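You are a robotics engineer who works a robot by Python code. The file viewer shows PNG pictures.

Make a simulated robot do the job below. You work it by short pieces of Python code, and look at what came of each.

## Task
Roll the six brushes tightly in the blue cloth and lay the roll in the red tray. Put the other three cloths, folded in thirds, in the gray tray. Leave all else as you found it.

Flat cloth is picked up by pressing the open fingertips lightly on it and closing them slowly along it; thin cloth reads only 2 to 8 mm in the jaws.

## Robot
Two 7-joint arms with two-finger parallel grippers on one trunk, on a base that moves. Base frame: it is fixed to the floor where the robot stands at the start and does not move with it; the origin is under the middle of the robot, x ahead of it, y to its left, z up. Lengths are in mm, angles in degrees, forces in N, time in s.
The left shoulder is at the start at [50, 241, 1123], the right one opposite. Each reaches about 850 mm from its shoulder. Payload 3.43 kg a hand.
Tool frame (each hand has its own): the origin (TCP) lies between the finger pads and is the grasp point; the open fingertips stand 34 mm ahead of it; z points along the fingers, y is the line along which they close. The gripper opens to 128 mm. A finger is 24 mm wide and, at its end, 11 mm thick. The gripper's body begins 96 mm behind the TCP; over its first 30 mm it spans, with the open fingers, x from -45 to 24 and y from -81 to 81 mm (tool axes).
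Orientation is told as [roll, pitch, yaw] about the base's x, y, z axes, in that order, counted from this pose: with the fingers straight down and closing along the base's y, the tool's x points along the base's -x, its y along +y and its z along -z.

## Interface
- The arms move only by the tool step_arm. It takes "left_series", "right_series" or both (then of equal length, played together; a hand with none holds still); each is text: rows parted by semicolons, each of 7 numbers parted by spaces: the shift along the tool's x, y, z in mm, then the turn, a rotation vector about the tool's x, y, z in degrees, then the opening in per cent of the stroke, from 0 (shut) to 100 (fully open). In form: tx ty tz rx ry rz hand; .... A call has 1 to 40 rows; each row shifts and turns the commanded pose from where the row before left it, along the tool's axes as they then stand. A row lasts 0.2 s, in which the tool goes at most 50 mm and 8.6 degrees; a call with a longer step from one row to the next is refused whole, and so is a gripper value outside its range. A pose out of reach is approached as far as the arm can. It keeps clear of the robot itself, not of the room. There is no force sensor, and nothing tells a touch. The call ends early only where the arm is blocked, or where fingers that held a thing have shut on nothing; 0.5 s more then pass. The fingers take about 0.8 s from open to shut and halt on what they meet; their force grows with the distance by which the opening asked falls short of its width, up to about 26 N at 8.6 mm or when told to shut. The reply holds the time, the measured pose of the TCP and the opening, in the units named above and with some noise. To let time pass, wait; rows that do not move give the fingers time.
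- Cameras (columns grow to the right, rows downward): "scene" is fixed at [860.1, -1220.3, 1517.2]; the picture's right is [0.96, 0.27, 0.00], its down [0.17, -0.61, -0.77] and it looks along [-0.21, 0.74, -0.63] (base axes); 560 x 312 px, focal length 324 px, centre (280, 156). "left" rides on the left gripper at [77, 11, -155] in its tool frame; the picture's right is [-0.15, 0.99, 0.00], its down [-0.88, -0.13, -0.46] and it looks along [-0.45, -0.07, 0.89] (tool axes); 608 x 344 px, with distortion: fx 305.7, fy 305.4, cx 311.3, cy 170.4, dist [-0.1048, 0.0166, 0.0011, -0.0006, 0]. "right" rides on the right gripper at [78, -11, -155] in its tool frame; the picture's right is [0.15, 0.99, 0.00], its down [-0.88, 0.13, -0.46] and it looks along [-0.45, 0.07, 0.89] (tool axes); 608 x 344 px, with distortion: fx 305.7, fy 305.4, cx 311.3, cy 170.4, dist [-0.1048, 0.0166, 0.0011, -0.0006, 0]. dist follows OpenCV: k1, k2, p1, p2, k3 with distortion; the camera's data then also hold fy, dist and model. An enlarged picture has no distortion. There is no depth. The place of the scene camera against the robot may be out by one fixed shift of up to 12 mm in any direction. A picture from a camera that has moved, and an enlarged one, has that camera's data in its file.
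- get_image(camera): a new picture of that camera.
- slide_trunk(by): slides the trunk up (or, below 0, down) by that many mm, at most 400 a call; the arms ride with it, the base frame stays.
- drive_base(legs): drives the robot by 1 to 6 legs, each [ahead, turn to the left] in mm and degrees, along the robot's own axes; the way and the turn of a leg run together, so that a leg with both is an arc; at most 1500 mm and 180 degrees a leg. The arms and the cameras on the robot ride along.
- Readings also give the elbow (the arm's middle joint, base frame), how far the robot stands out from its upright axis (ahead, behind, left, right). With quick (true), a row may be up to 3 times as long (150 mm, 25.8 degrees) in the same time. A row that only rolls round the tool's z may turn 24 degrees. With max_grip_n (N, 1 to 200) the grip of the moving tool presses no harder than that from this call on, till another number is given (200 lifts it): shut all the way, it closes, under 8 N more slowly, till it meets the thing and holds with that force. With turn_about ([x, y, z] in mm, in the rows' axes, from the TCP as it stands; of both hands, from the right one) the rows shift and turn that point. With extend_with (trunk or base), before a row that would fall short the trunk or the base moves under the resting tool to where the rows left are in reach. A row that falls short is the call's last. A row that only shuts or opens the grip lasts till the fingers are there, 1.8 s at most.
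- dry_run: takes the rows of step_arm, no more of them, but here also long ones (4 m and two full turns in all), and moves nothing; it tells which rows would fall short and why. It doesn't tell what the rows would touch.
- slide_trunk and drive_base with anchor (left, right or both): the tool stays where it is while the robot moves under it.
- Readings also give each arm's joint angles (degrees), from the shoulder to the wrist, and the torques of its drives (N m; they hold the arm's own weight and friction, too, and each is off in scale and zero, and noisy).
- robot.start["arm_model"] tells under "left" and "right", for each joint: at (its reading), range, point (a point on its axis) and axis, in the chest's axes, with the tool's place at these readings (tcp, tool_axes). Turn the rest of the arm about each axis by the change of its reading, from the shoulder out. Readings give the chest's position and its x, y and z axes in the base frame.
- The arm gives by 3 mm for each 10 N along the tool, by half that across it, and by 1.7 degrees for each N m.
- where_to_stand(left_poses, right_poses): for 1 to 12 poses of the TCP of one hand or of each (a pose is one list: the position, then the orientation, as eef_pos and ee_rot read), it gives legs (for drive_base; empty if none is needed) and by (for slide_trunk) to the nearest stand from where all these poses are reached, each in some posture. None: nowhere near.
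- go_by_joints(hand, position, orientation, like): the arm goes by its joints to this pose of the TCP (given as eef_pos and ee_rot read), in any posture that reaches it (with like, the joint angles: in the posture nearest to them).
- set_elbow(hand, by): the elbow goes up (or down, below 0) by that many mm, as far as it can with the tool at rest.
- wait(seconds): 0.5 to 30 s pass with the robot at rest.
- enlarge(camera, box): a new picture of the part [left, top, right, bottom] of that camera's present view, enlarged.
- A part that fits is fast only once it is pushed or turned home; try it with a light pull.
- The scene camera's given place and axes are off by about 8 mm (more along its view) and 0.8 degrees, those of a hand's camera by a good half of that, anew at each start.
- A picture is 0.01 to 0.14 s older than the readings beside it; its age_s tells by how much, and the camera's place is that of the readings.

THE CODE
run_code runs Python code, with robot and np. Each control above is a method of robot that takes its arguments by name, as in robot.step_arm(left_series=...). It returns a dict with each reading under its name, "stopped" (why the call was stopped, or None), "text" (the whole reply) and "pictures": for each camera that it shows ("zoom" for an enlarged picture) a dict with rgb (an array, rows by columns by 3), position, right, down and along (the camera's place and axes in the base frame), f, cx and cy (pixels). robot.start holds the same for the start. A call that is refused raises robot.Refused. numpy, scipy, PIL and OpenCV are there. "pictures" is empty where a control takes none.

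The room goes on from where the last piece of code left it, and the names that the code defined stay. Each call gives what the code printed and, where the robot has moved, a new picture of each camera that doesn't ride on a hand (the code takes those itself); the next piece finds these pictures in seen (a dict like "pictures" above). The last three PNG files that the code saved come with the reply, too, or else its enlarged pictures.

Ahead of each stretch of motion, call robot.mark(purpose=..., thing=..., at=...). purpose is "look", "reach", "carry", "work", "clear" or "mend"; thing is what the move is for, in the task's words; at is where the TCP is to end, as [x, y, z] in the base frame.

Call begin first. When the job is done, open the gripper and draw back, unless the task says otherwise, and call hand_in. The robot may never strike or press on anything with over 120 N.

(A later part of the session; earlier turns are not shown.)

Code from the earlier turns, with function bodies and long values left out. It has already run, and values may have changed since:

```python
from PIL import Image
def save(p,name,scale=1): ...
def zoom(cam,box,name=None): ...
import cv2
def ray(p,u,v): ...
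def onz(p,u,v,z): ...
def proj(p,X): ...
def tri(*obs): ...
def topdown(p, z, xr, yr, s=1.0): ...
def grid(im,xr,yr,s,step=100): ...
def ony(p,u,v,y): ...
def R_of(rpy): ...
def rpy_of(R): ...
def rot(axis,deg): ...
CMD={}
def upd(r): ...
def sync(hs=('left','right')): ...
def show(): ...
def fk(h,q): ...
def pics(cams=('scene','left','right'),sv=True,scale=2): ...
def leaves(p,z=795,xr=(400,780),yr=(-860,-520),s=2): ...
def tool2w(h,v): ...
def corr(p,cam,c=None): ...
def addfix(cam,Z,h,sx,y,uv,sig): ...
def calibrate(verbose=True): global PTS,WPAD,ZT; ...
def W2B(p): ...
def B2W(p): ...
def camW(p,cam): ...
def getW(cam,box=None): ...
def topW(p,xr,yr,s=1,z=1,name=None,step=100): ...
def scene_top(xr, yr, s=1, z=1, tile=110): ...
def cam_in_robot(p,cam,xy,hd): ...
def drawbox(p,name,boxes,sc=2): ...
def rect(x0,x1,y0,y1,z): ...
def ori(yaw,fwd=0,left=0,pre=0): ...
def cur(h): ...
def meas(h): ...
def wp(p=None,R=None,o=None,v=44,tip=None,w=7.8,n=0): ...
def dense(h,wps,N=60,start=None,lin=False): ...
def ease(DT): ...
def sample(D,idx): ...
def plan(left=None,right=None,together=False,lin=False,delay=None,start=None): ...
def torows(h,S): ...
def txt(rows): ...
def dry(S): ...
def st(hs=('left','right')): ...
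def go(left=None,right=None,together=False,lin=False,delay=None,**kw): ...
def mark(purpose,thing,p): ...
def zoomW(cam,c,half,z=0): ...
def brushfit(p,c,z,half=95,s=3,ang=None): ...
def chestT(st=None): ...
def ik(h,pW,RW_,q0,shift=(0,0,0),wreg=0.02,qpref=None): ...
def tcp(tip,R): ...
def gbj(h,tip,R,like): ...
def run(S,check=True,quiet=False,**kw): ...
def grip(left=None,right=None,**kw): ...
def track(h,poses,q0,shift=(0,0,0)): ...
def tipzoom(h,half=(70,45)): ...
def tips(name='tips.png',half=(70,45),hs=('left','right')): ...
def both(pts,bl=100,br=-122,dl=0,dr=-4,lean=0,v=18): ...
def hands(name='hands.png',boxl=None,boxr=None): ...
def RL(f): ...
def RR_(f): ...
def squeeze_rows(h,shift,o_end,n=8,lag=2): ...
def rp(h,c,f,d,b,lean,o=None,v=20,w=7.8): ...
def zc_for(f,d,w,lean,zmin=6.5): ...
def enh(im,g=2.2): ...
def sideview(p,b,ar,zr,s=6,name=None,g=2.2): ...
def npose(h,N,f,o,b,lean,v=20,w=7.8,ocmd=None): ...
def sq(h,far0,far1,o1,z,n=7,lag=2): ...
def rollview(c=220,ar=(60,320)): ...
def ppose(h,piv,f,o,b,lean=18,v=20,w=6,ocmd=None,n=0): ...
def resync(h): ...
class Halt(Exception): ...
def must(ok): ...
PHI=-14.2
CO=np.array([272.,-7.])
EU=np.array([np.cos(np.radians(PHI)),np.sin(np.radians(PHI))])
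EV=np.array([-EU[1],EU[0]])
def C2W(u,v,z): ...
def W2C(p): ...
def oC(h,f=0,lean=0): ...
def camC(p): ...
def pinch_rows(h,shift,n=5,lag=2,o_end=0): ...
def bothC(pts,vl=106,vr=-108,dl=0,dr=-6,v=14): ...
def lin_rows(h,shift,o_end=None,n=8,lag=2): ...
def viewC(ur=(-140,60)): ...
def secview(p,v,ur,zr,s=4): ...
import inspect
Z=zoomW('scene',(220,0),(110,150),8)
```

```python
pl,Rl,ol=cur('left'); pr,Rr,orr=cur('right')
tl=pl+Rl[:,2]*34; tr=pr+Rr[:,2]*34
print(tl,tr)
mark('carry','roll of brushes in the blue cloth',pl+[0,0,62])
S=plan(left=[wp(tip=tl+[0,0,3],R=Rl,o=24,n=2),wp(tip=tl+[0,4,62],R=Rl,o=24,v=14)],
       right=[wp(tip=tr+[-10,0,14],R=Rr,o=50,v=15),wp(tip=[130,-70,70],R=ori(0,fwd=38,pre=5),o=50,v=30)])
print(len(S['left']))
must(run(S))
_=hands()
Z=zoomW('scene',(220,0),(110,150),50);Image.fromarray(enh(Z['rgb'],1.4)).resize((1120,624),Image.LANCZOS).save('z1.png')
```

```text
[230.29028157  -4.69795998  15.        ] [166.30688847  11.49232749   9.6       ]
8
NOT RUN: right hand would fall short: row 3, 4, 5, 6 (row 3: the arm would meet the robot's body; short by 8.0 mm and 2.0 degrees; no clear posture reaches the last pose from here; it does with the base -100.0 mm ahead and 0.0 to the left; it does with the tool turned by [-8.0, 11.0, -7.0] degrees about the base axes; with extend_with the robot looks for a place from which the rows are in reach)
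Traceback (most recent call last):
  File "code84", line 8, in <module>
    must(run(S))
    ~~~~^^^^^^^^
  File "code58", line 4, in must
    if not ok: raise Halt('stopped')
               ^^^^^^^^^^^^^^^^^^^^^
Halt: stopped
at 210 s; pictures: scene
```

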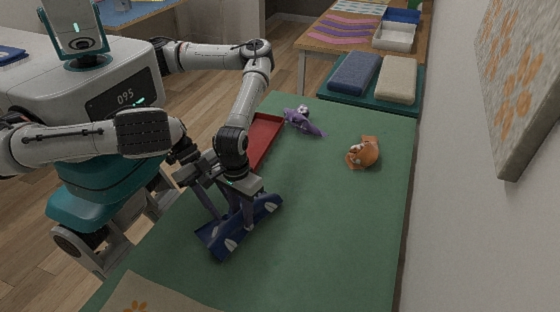

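```python
S=plan(left=[wp(tip=tl+[0,0,3],R=Rl,o=24,n=2),wp(tip=tl+[0,4,62],R=Rl,o=24,v=14)],
       right=[wp(tip=tr+[-2,-6,20],R=Rr,o=50,v=20),wp(tip=[158,-110,70],R=ori(0,fwd=30,pre=-5),o=40,v=42),wp(tip=[150,-250,110],R=ori(0,fwd=10,pre=0),o=30,v=44)],delay={'left':4})
print(len(S['left']));print(dry(S))
```

```text
12
every row is in reach
at 210 s; pictures: scene
```

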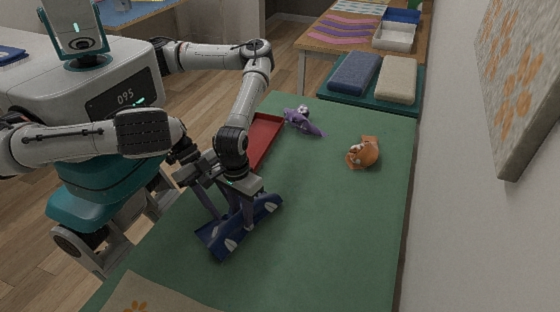

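```python
must(run(S))
_=hands()
Z=zoomW('scene',(220,0),(110,150),50);Image.fromarray(enh(Z['rgb'],1.4)).resize((1120,624),Image.LANCZOS).save('z1.png')
```

```text
left tip [229.3  -1.5  76.1] err [-1.  -1.  -0.9] rerr 0.2 open 27.0 q [102, 14, -100, 97, -82, 80, -23] t 213.8
right tip [ 151.9 -249.8  110.8] err [1.8 0.2 0.8] rerr 0.2 open 30.4 q [130, 63, -123, 137, -85, 77, -111] t 213.8
at 214 s; pictures: scene, hands.png, z1.png
```

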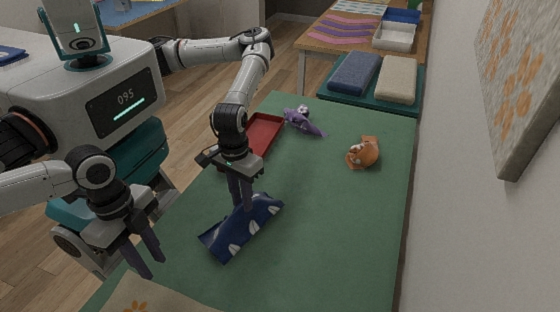

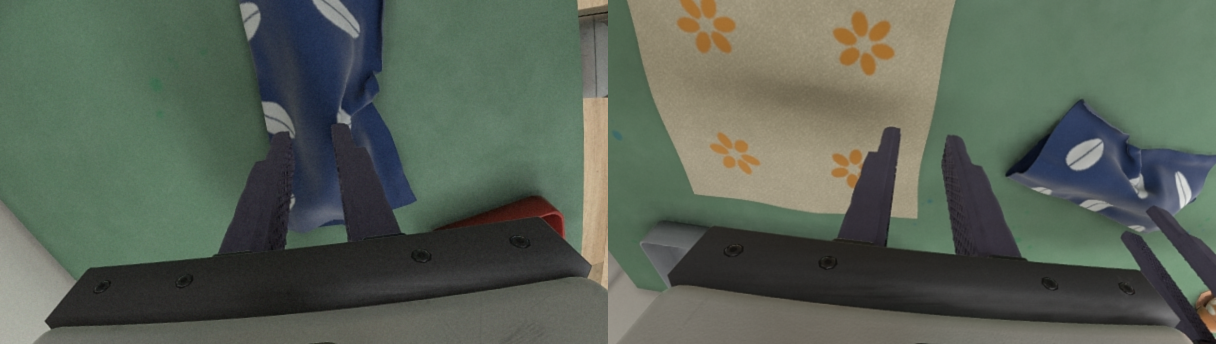

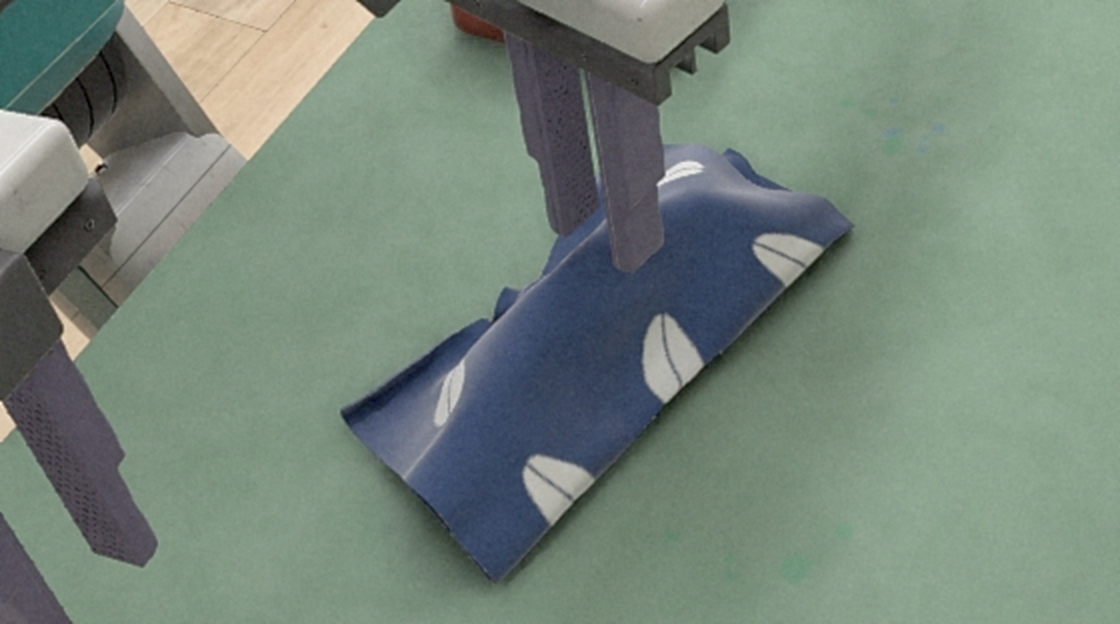

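```python
a,b=hands()
Z=zoomW('scene',(220,0),(110,150),8)
zr=zoomW('right',(210,0),(90,140),15)
Image.fromarray(enh(zr['rgb'],1.6)).resize((1216,692),Image.LANCZOS).save('z1.png')
A=topW(camC(a),(-140,60),(-150,130),3,8,step=10);Bq=topW(camC(Z),(-140,60),(-150,130),3,8,step=10);Image.fromarray(np.hstack([A,Bq])).save('top.png')
zl=getW('left',[200,0,440,240]);Image.fromarray(enh(zl['rgb'],1.6)).resize((1000,int(1000*zl['rgb'].shape[0]/zl['rgb'].shape[1])),Image.LANCZOS).save('z2.png')
```

```text
at 214 s; pictures: z1.png, top.png, z2.png
```

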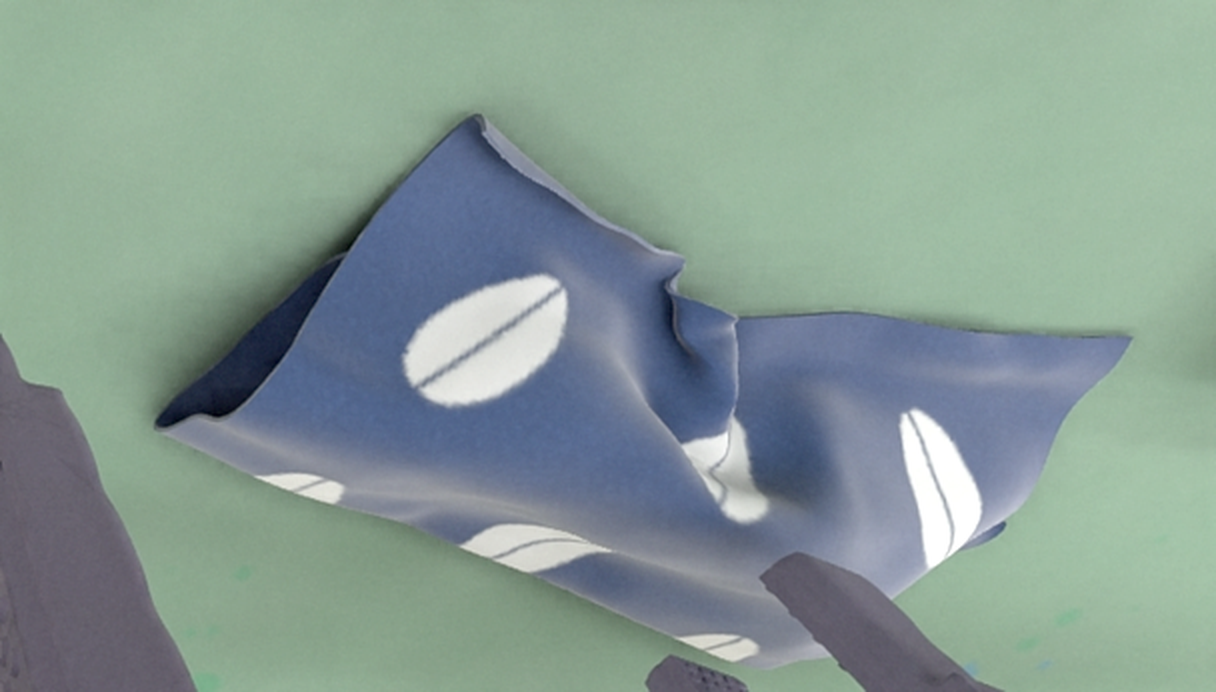

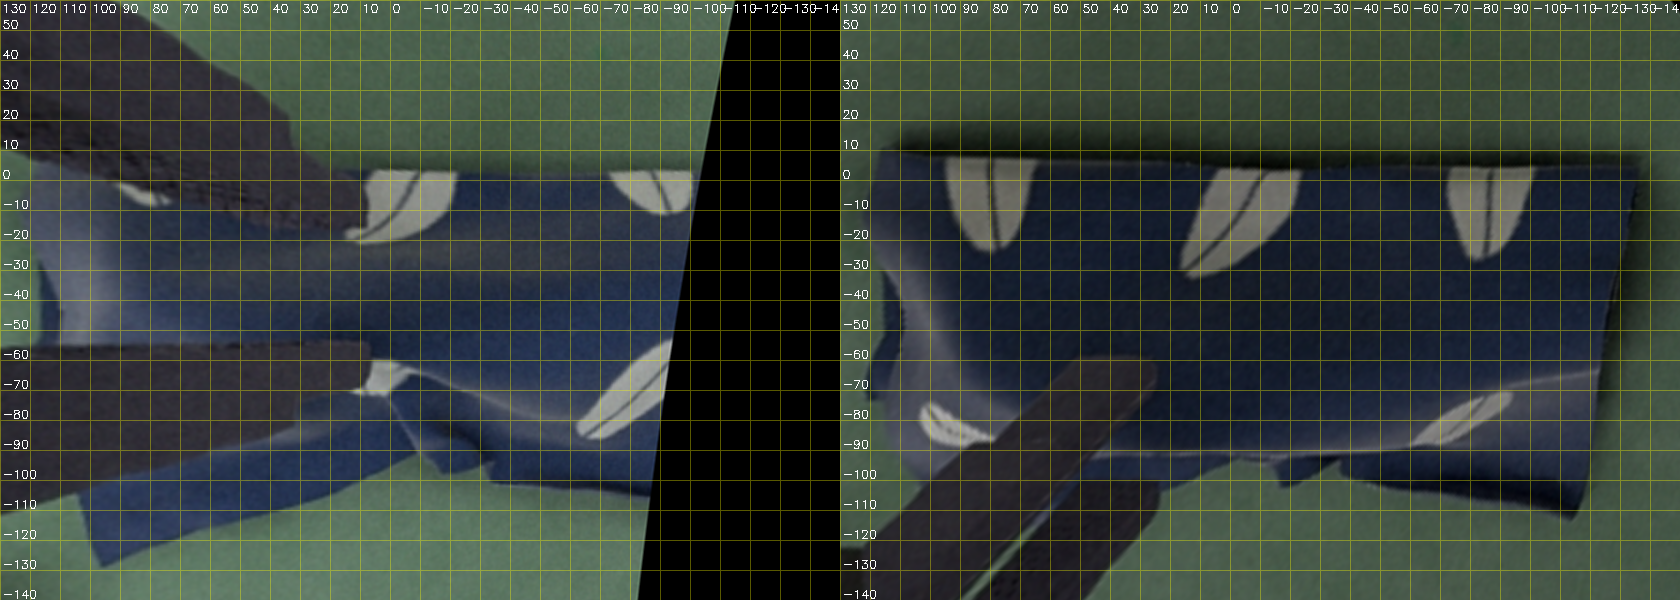

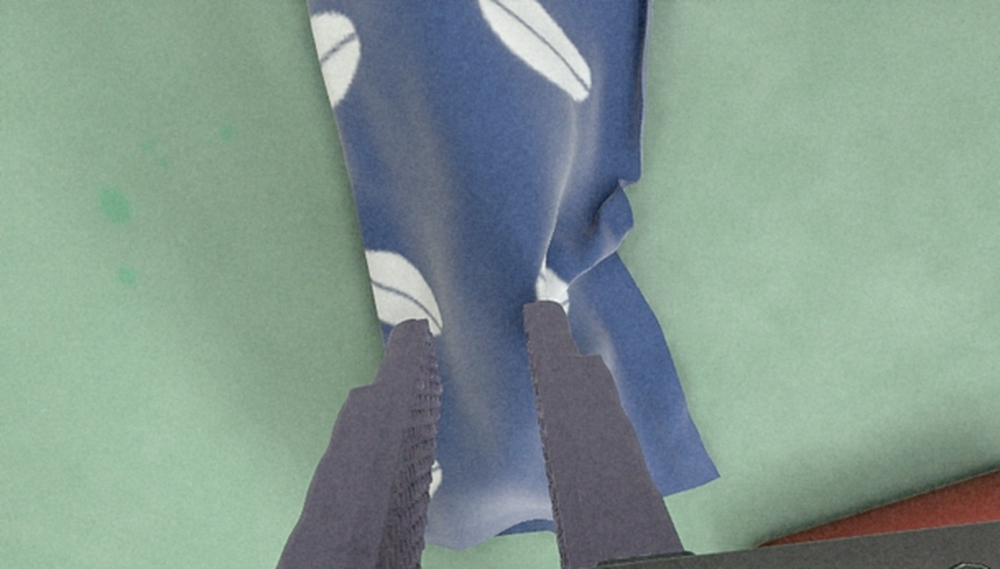

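```python
def W2C(p):
    p=np.asarray(p,float); d=p[:2]-np.array(CO)[:2]
    return np.array([d@EU[:2],d@EV[:2],p[2]])
pc=C2W(-85,-15,10)
zr2=zoomW('right',pc[:2],(35,45),10); zl2=zoomW('left',pc[:2],(35,45),10); zs2=zoomW('scene',pc[:2],(60,70),10)
def big(p,k=2,g=1.8): 
    im=enh(p['rgb'],g); im=cv2.resize(im,None,fx=k,fy=k,interpolation=cv2.INTER_CUBIC)
    for x in range(0,im.shape[1],100): cv2.line(im,(x,0),(x,8),(255,255,0),1); cv2.putText(im,str(x//k),(x+2,18),0,0.4,(255,255,0),1)
    for y in range(0,im.shape[0],100): cv2.line(im,(0,y),(8,y),(255,255,0),1); cv2.putText(im,str(y//k),(10,y+4),0,0.4,(255,255,0),1)
    return im
Image.fromarray(big(zr2)).save('z1.png');Image.fromarray(big(zl2)).save('z2.png');Image.fromarray(big(zs2)).save('z3.png')
```

```text
at 214 s; pictures: z1.png, z2.png, z3.png
```

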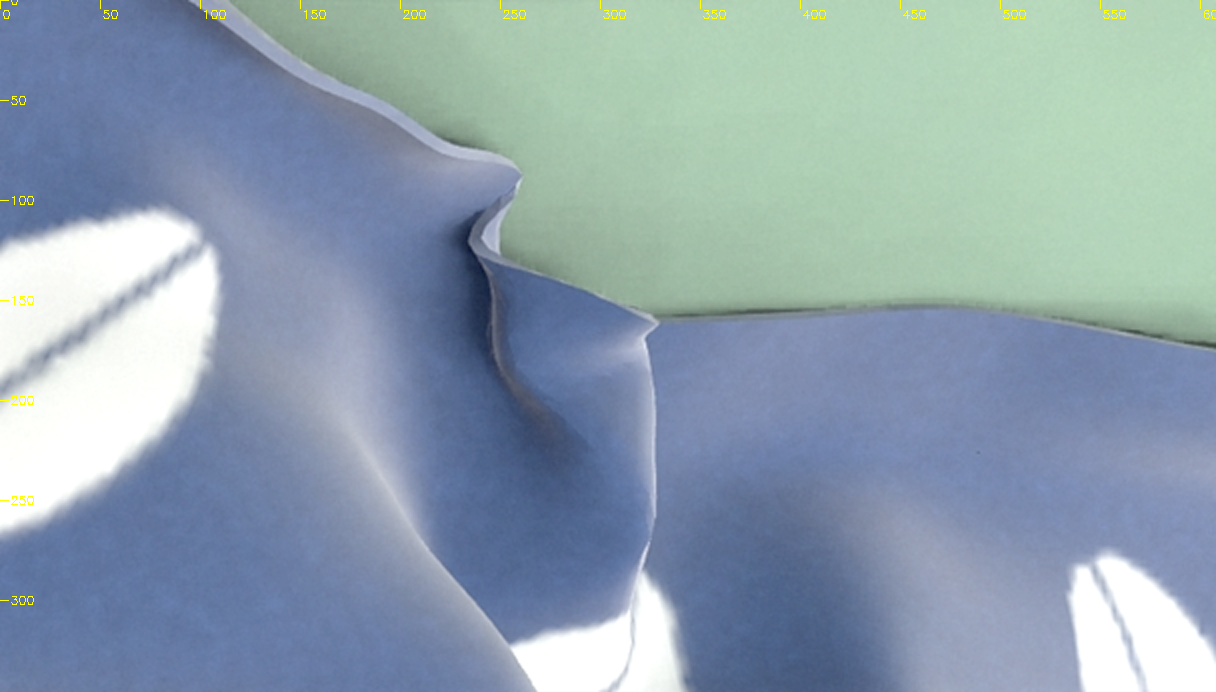

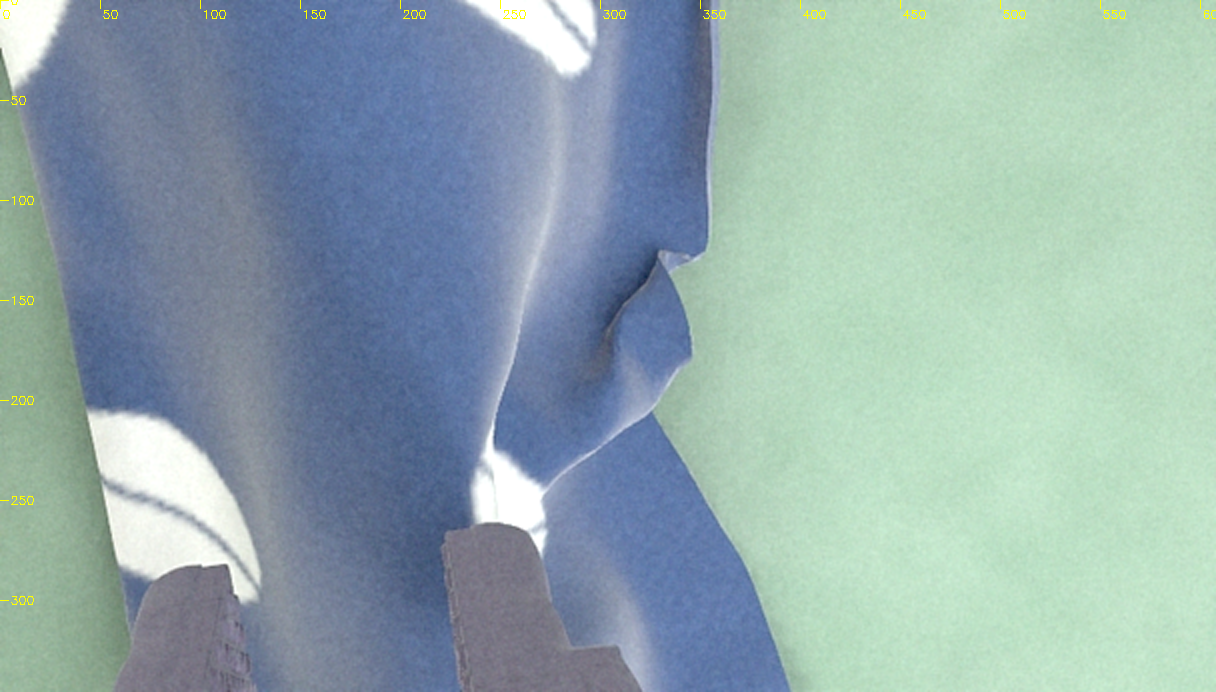

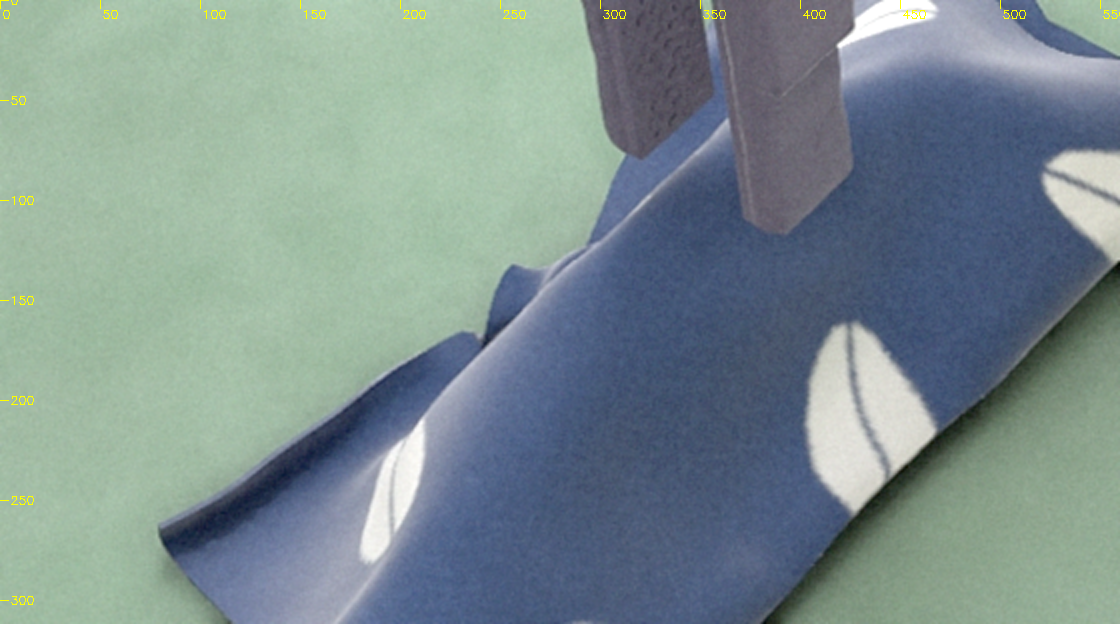

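```python
R_,L_=camC(zr2),camC(zl2)
for nm,r_,l_ in [('right foot',(260,86),(353,124)),('mid',(237,121),(329,126)),('left top',(328,161),(345,178)),('leaf tip',(101,121),(284,27)),('leaf cross',(322,285),(270,245))]:
    print(nm,tri((R_,*r_),(L_,*l_)))
print(onz(L_,326,206,4.5),onz(L_,372,285,4.5),onz(R_,335,161,4.5),onz(R_,470,154,4.5))
```

```text
right foot (array([-101.2,  -32.8,    2.7]), [0.8, 0.8])
mid (array([-93.4, -33.8,   5.9]), [0.6, 0.6])
left top (array([-96.1, -19.2,  16.2]), [0.7, 0.7])
leaf tip (array([-82.5, -64.4,  10.5]), [0.6, 0.6])
leaf cross (array([-72.1,  -1.7,  21.6]), [0.9, 0.9])
[-91.56329451  -7.50589454   4.5       ] [-105.68265029   22.76621071    4.5       ] [-93.18636967  -5.94563263   4.5       ] [-105.77082758   18.74794672    4.5       ]
at 214 s; pictures: none, as the robot has not moved
```

```python
HD=PHI+20
Rp=ori(0,fwd=38,pre=HD)
tgt=C2W(-82,-14,12.6)
mark('mend','free edge of the blue cloth',tcp(tgt,Rp))
S=plan(right=[wp(tip=C2W(-125,-75,62),R=ori(0,fwd=33,pre=HD),o=34,v=44),wp(tip=tgt-Rp[:,2]*22,R=Rp,o=34,v=35),wp(tip=tgt,R=Rp,o=34,v=12)],
       left=[wp(tip=C2W(-28,12,66),R=oC('left',0),o=76,v=10)])
print(len(S['left']))
must(run(S))
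_=hands(); _=tips()
```

```text
10
NOT RUN: right hand would fall short: row 3, 4, 5 (row 3: joint 4 at its end (1 is at the shoulder); short by 21.0 mm and 2.0 degrees; another posture of the arm reaches the last pose; with extend_with the robot looks for a place from which the rows are in reach)
Traceback (most recent call last):
  File "code90", line 8, in <module>
    must(run(S))
    ~~~~^^^^^^^^
  File "code58", line 4, in must
    if not ok: raise Halt('stopped')
               ^^^^^^^^^^^^^^^^^^^^^
Halt: stopped
at 214 s; pictures: scene
```

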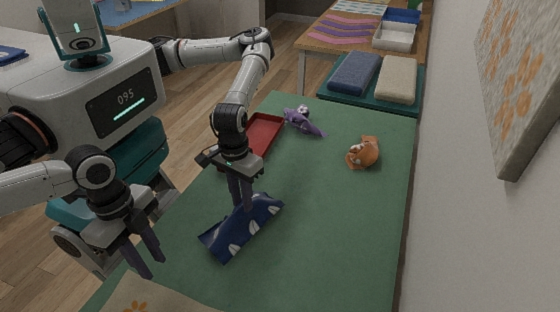

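```python
for f,hd in [(38,PHI+20),(38,PHI+12),(35,PHI+15)]:
    Rp=ori(0,fwd=f,pre=hd)
    S=plan(right=[wp(tip=C2W(-108,-85,62),R=ori(0,fwd=22,pre=hd),o=34,v=44),wp(tip=tgt-Rp[:,2]*20,R=Rp,o=34,v=35),wp(tip=tgt,R=Rp,o=34,v=12)],
       left=[wp(tip=C2W(-28,12,66),R=oC('left',0),o=76,v=10)])
    print(f,hd,len(S['left']),dry(S))
```

```text
38 5.800000000000001 10 every row is in reach
38 -2.1999999999999993 10 every row is in reach
35 0.8000000000000007 10 every row is in reach
at 214 s; pictures: scene
```

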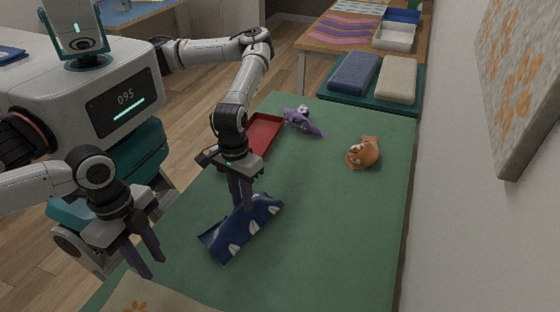

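```python
HD=PHI+20;Rp=ori(0,fwd=38,pre=HD)
S=plan(right=[wp(tip=C2W(-108,-85,62),R=ori(0,fwd=22,pre=HD),o=34,v=44),wp(tip=tgt-Rp[:,2]*20,R=Rp,o=34,v=35),wp(tip=tgt,R=Rp,o=34,v=12)],
       left=[wp(tip=C2W(-28,12,66),R=oC('left',0),o=76,v=10)])
must(run(S))
_=hands(); _=tips()
```

```text
left tip [246.2  11.2  64.4] err [-1.6 -0.5 -1.6] rerr 0.2 open 75.7 q [100, 14, -101, 91, -81, 81, -29] t 216.2
right tip [190.2  -0.4  12.3] err [ 1.1  0.2 -0.3] rerr 0.2 open 34.4 q [107, -2, -124, 127, -130, 76, -45] t 216.2
at 216 s; pictures: scene, hands.png, tips.png
```

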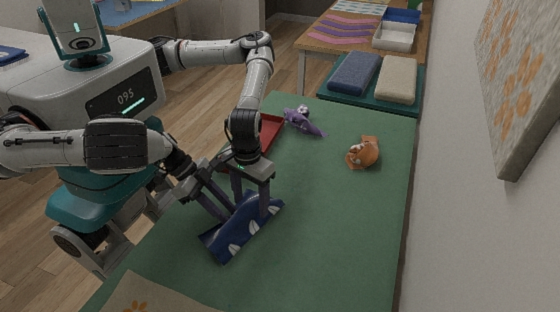

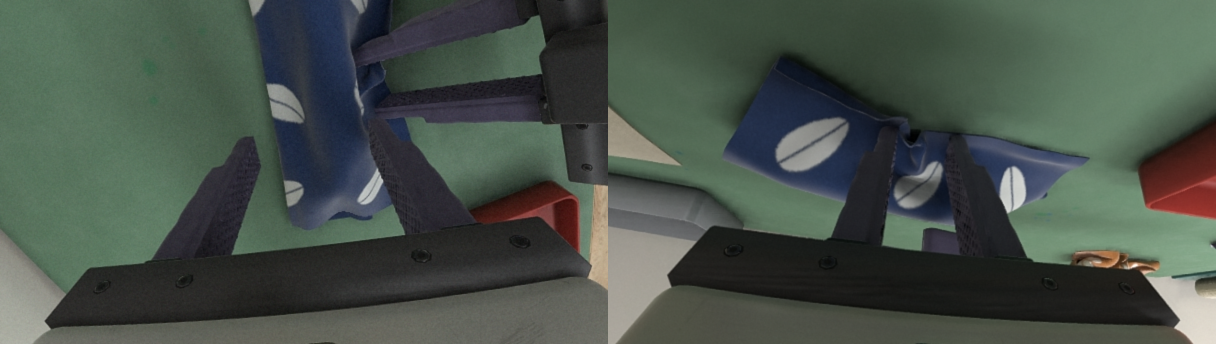

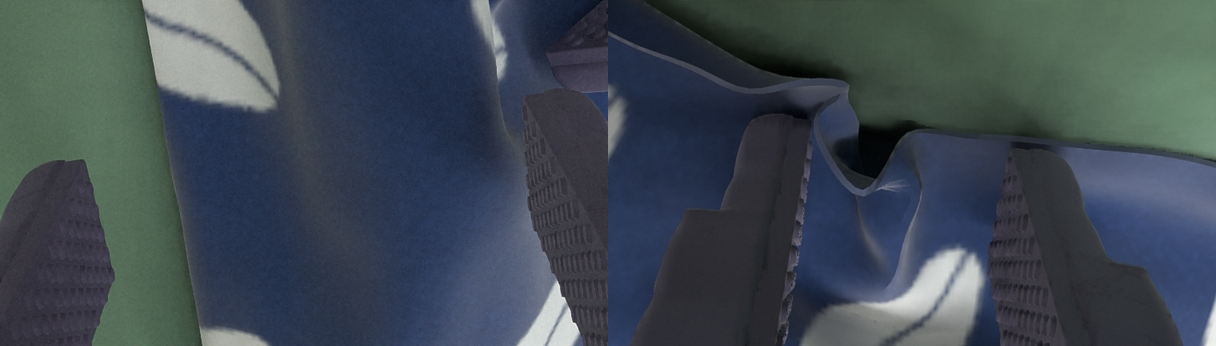

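```python
yv=Rp[:,1]
must(run({'right':pinch_rows('right',-yv*4,n=4)},check=False))
_=hands(); _=tips()
```

```text
right tip [190.6  -4.2  12.5] err [ 1.1  0.3 -0.1] rerr 0.1 open 2.6 q [107, -2, -124, 127, -130, 76, -45] t 218.2
at 218 s; pictures: scene, hands.png, tips.png
```

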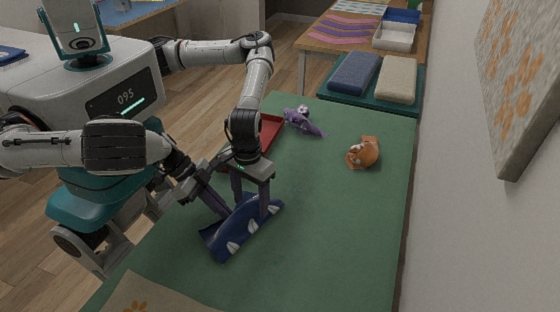

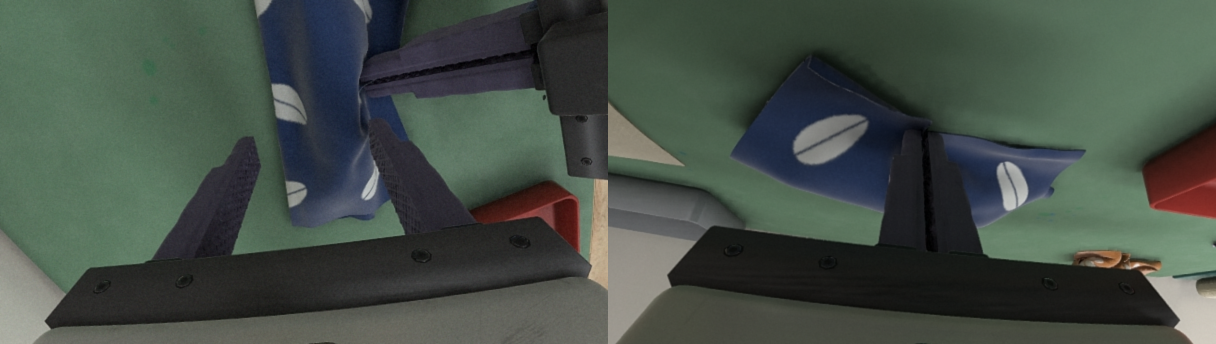

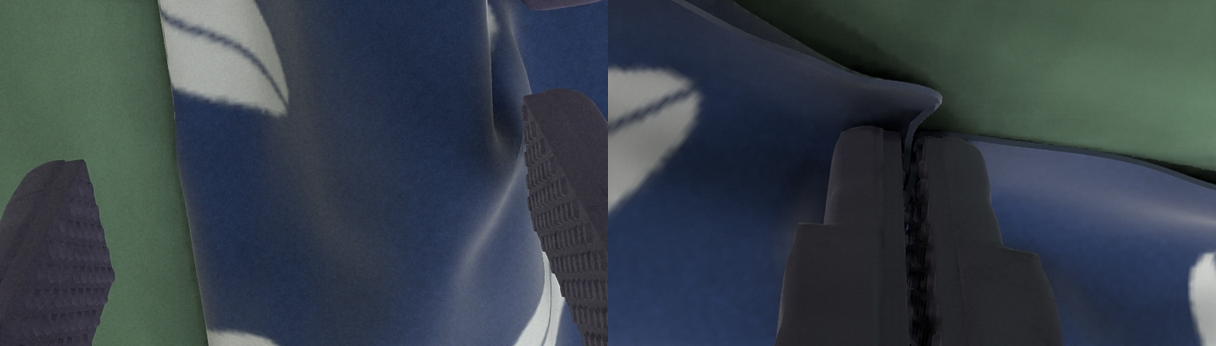

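```python
a=getW('left',[200,0,480,240]);Z=zoomW('scene',(220,0),(110,150),8)
A=topW(camC(a),(-130,40),(-110,130),3.5,10,step=10);Bq=topW(camC(Z),(-130,40),(-140,130),3.5,8,step=10);Image.fromarray(enh(np.hstack([A,Bq]),1.5)).save('top.png')
Image.fromarray(enh(Z['rgb'],1.4)).resize((1120,624),Image.LANCZOS).save('z1.png')
Image.fromarray(big(a)).save('z2.png')
print(camC(a)['position'])
```

```text
[-40.6443227  -65.01689486 254.3380177 ]
at 218 s; pictures: top.png, z1.png, z2.png
```

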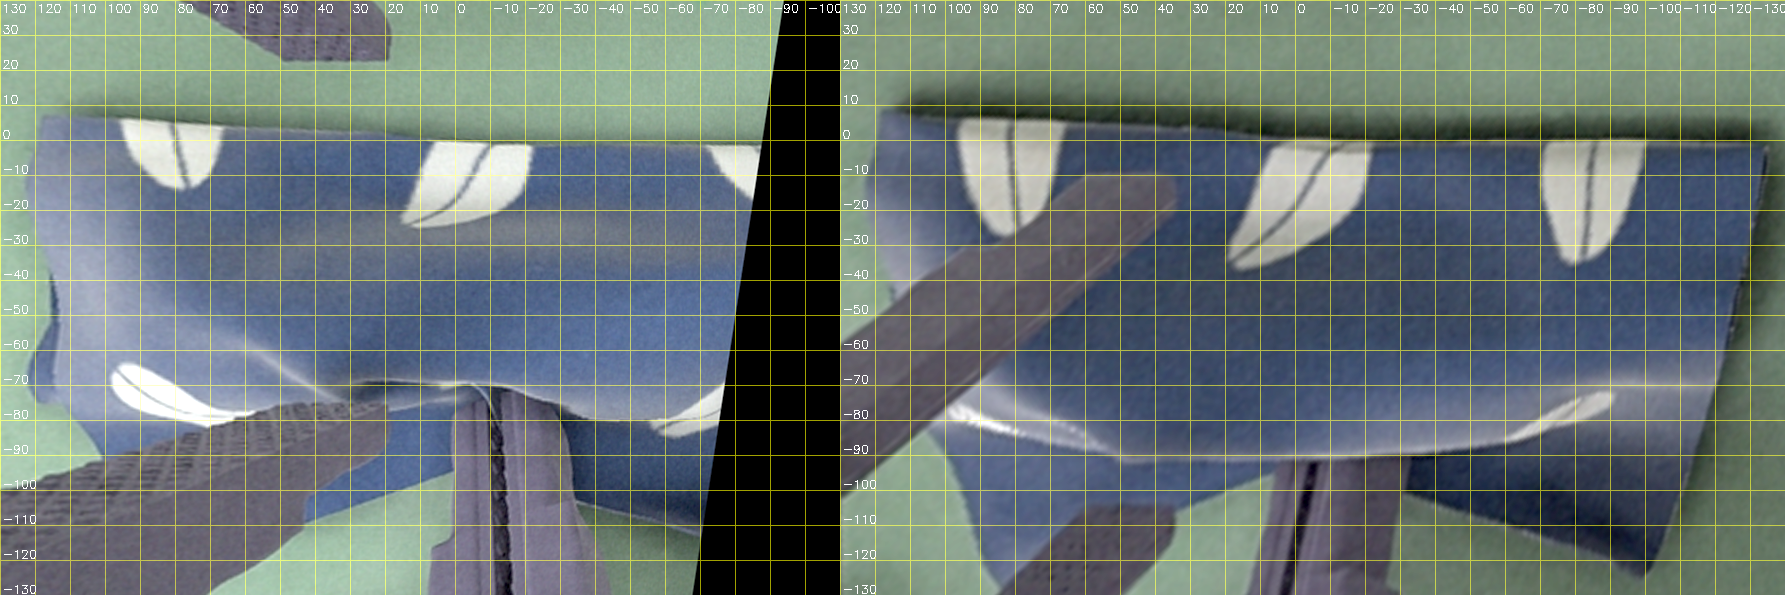

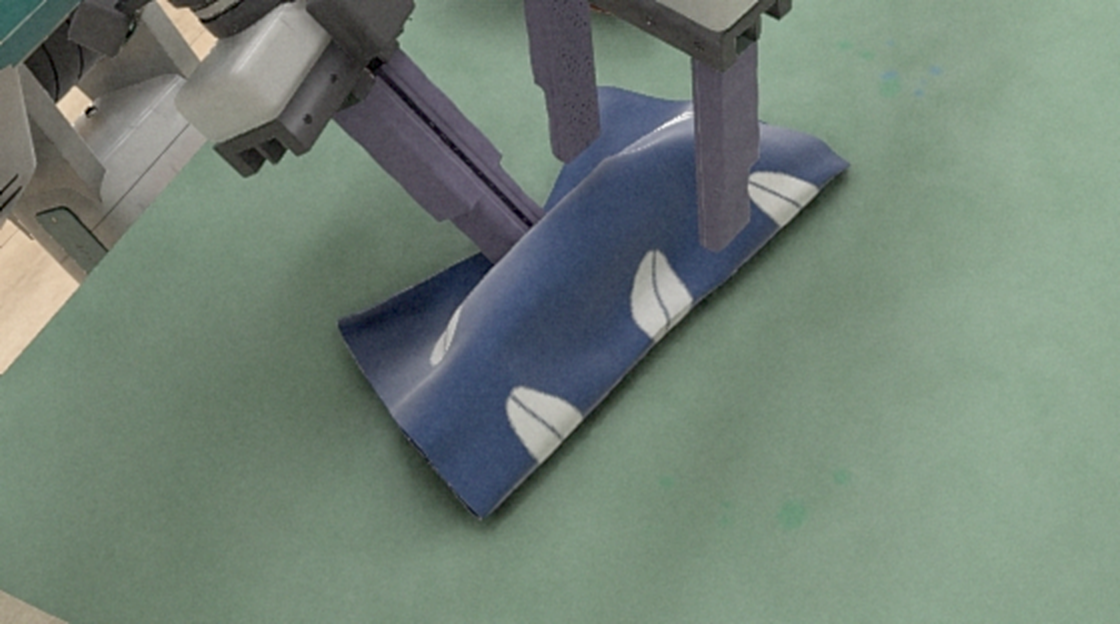

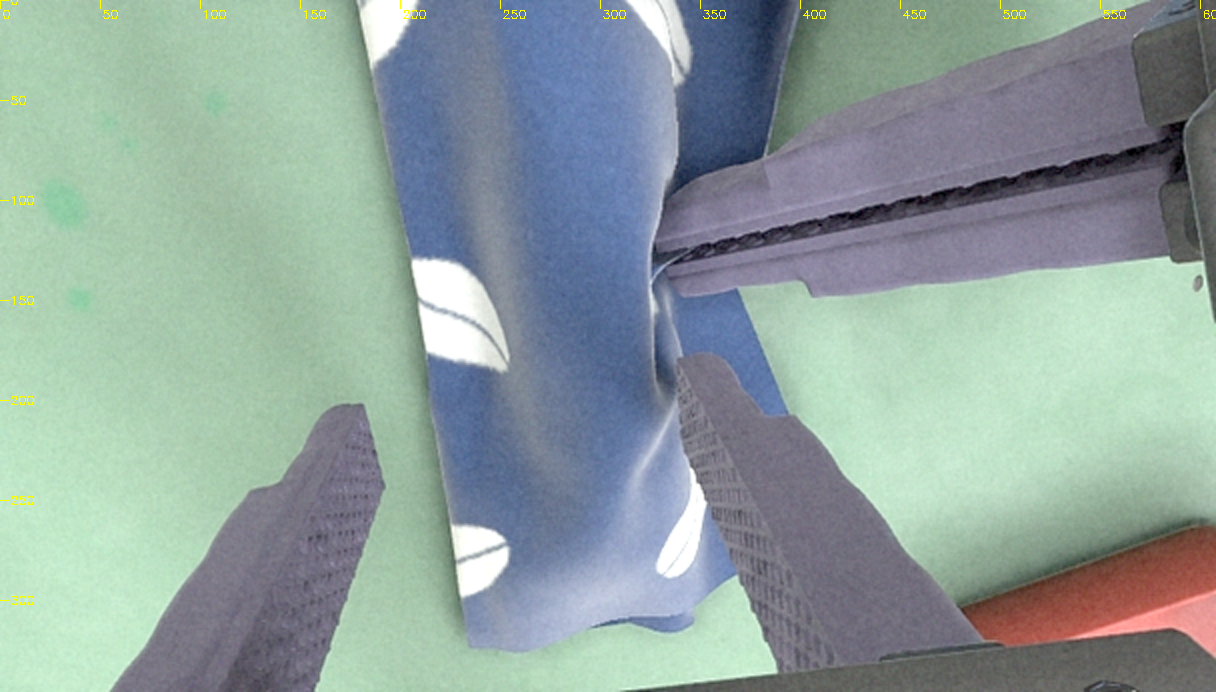

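```python
Rl=oC('left',0)
tl=C2W(-35,20,8.5)
mark('mend','roll of brushes in the blue cloth',tcp(tl,Rl))
must(go(left=[wp(tip=C2W(-35,20,45),R=Rl,o=81,v=16),wp(tip=tl,R=Rl,o=81,v=12)]))
_=hands(); _=tips()
Z=zoomW('scene',(220,0),(110,150),8);Image.fromarray(enh(Z['rgb'],1.4)).resize((1120,624),Image.LANCZOS).save('z1.png')
```

```text
left tip [241.7  20.5   7.2] err [-1.2 -0.6 -1.3] rerr 0.2 open 80.6 q [94, 16, -105, 92, -86, 76, -28] t 219.9
at 220 s; pictures: scene, hands.png, tips.png, z1.png
```

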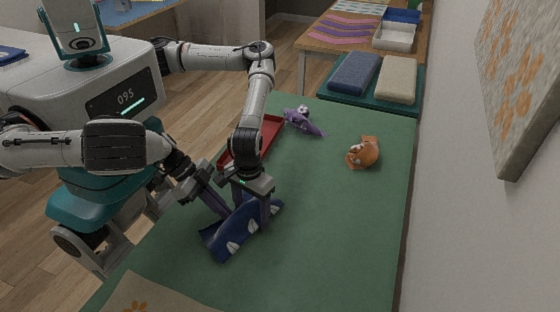

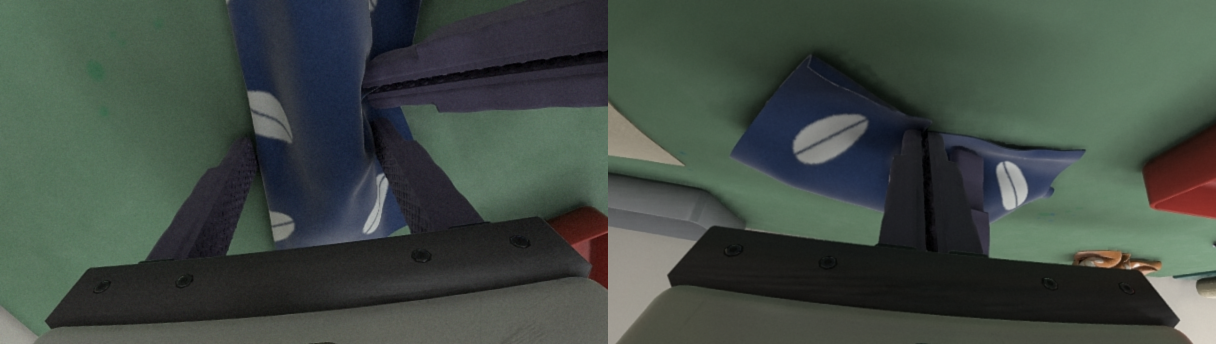

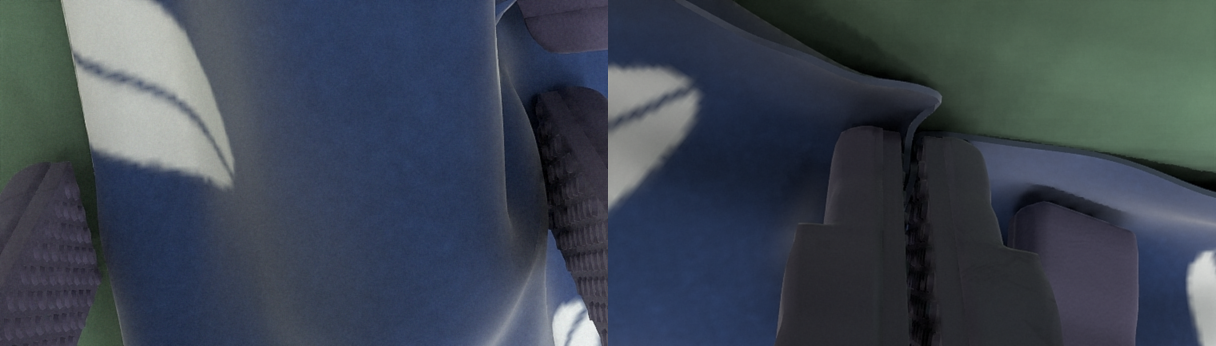

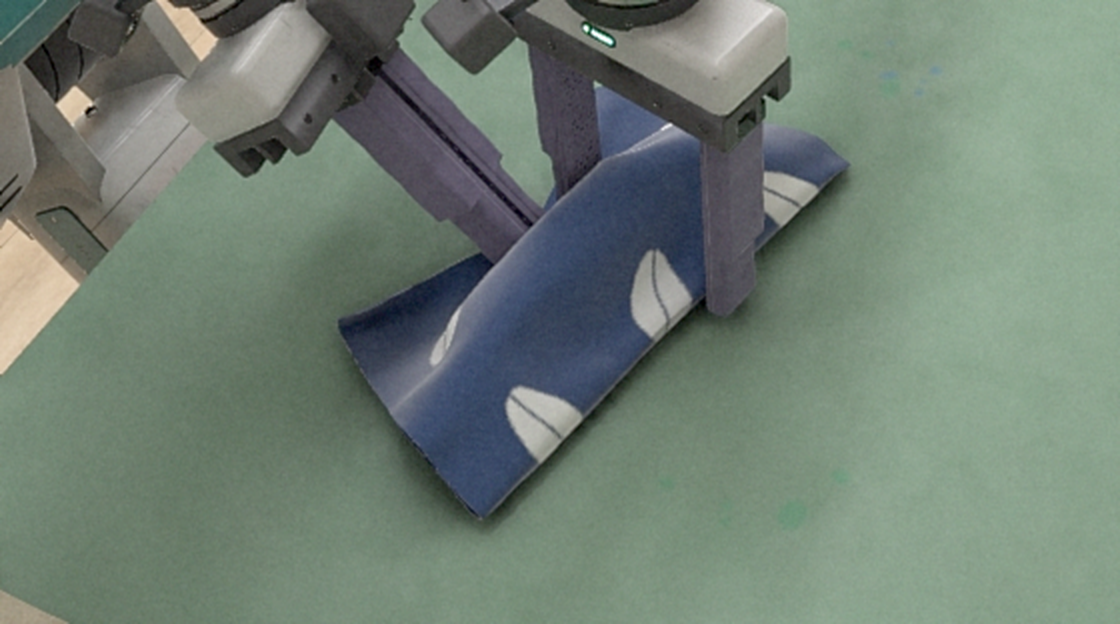

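```python
mark('work','roll of brushes in the blue cloth',cur('left')[0]+np.r_[EU*16,0])
S={'left':lin_rows('left',np.r_[EU*16,0],o_end=49,n=8,lag=2),'right':lin_rows('right',np.r_[-EU*8,0],n=8,lag=2)}
must(run(S))
_=hands(); _=tips()
Z=zoomW('scene',(220,0),(110,150),8);Image.fromarray(enh(Z['rgb'],1.4)).resize((1120,624),Image.LANCZOS).save('z1.png')
```

```text
left tip [256.2  16.    7.3] err [-2.  -1.1 -1.2] rerr 0.6 open 49.8 q [94, 14, -104, 88, -85, 77, -32] t 222.4
right tip [184.6  -2.9  13.4] err [ 2.8 -0.4  0.7] rerr 0.3 open 2.6 q [107, -2, -124, 128, -130, 77, -44] t 222.4
at 223 s; pictures: scene, hands.png, tips.png, z1.png
```

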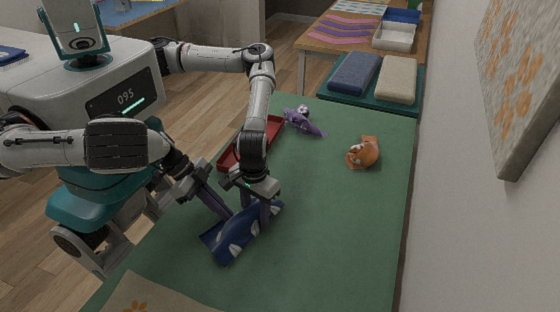

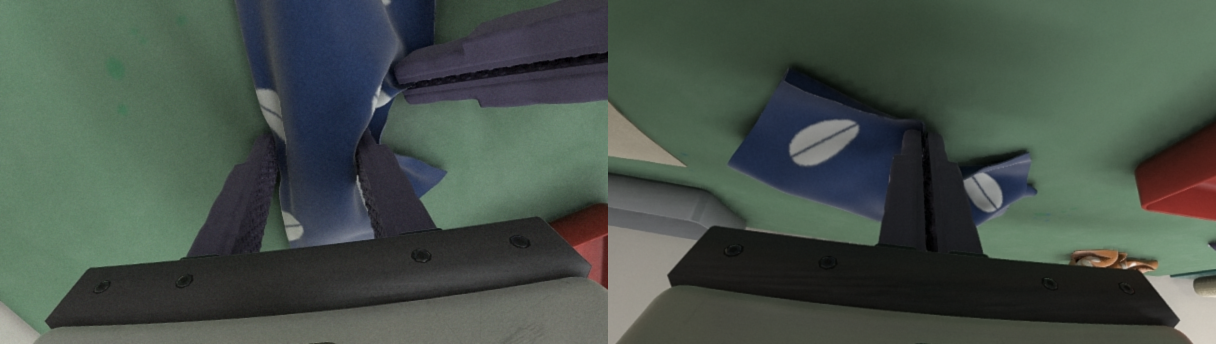

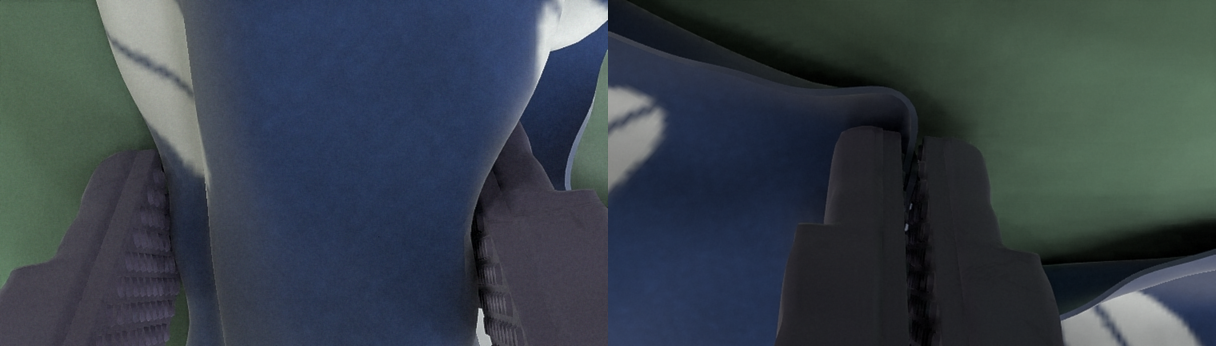

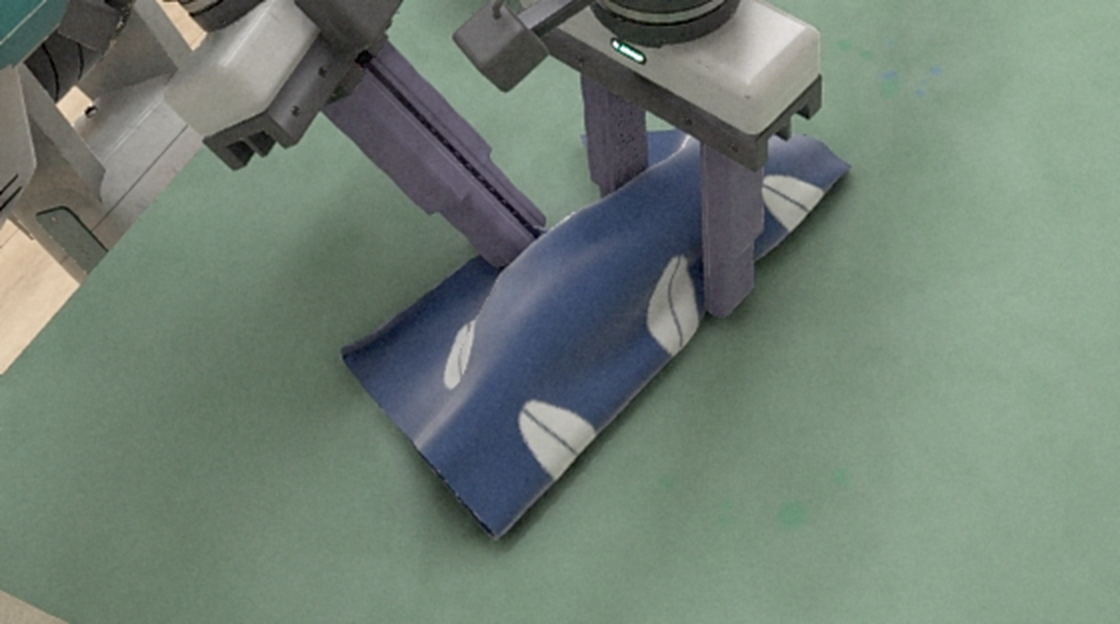

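```python
a=getW('left',[220,0,500,250]);Image.fromarray(big(a)).save('z1.png')
b=getW('right',[270,100,450,240]);Image.fromarray(big(b,2,2.4)).save('z2.png')
A=topW(camC(a),(-130,40),(-70,130),3.5,10,step=10);Bq=topW(camC(Z),(-130,40),(-140,130),3.5,8,step=10);Image.fromarray(enh(np.hstack([A,Bq]),1.5)).save('top.png')
```

```text
at 223 s; pictures: z1.png, z2.png, top.png
```

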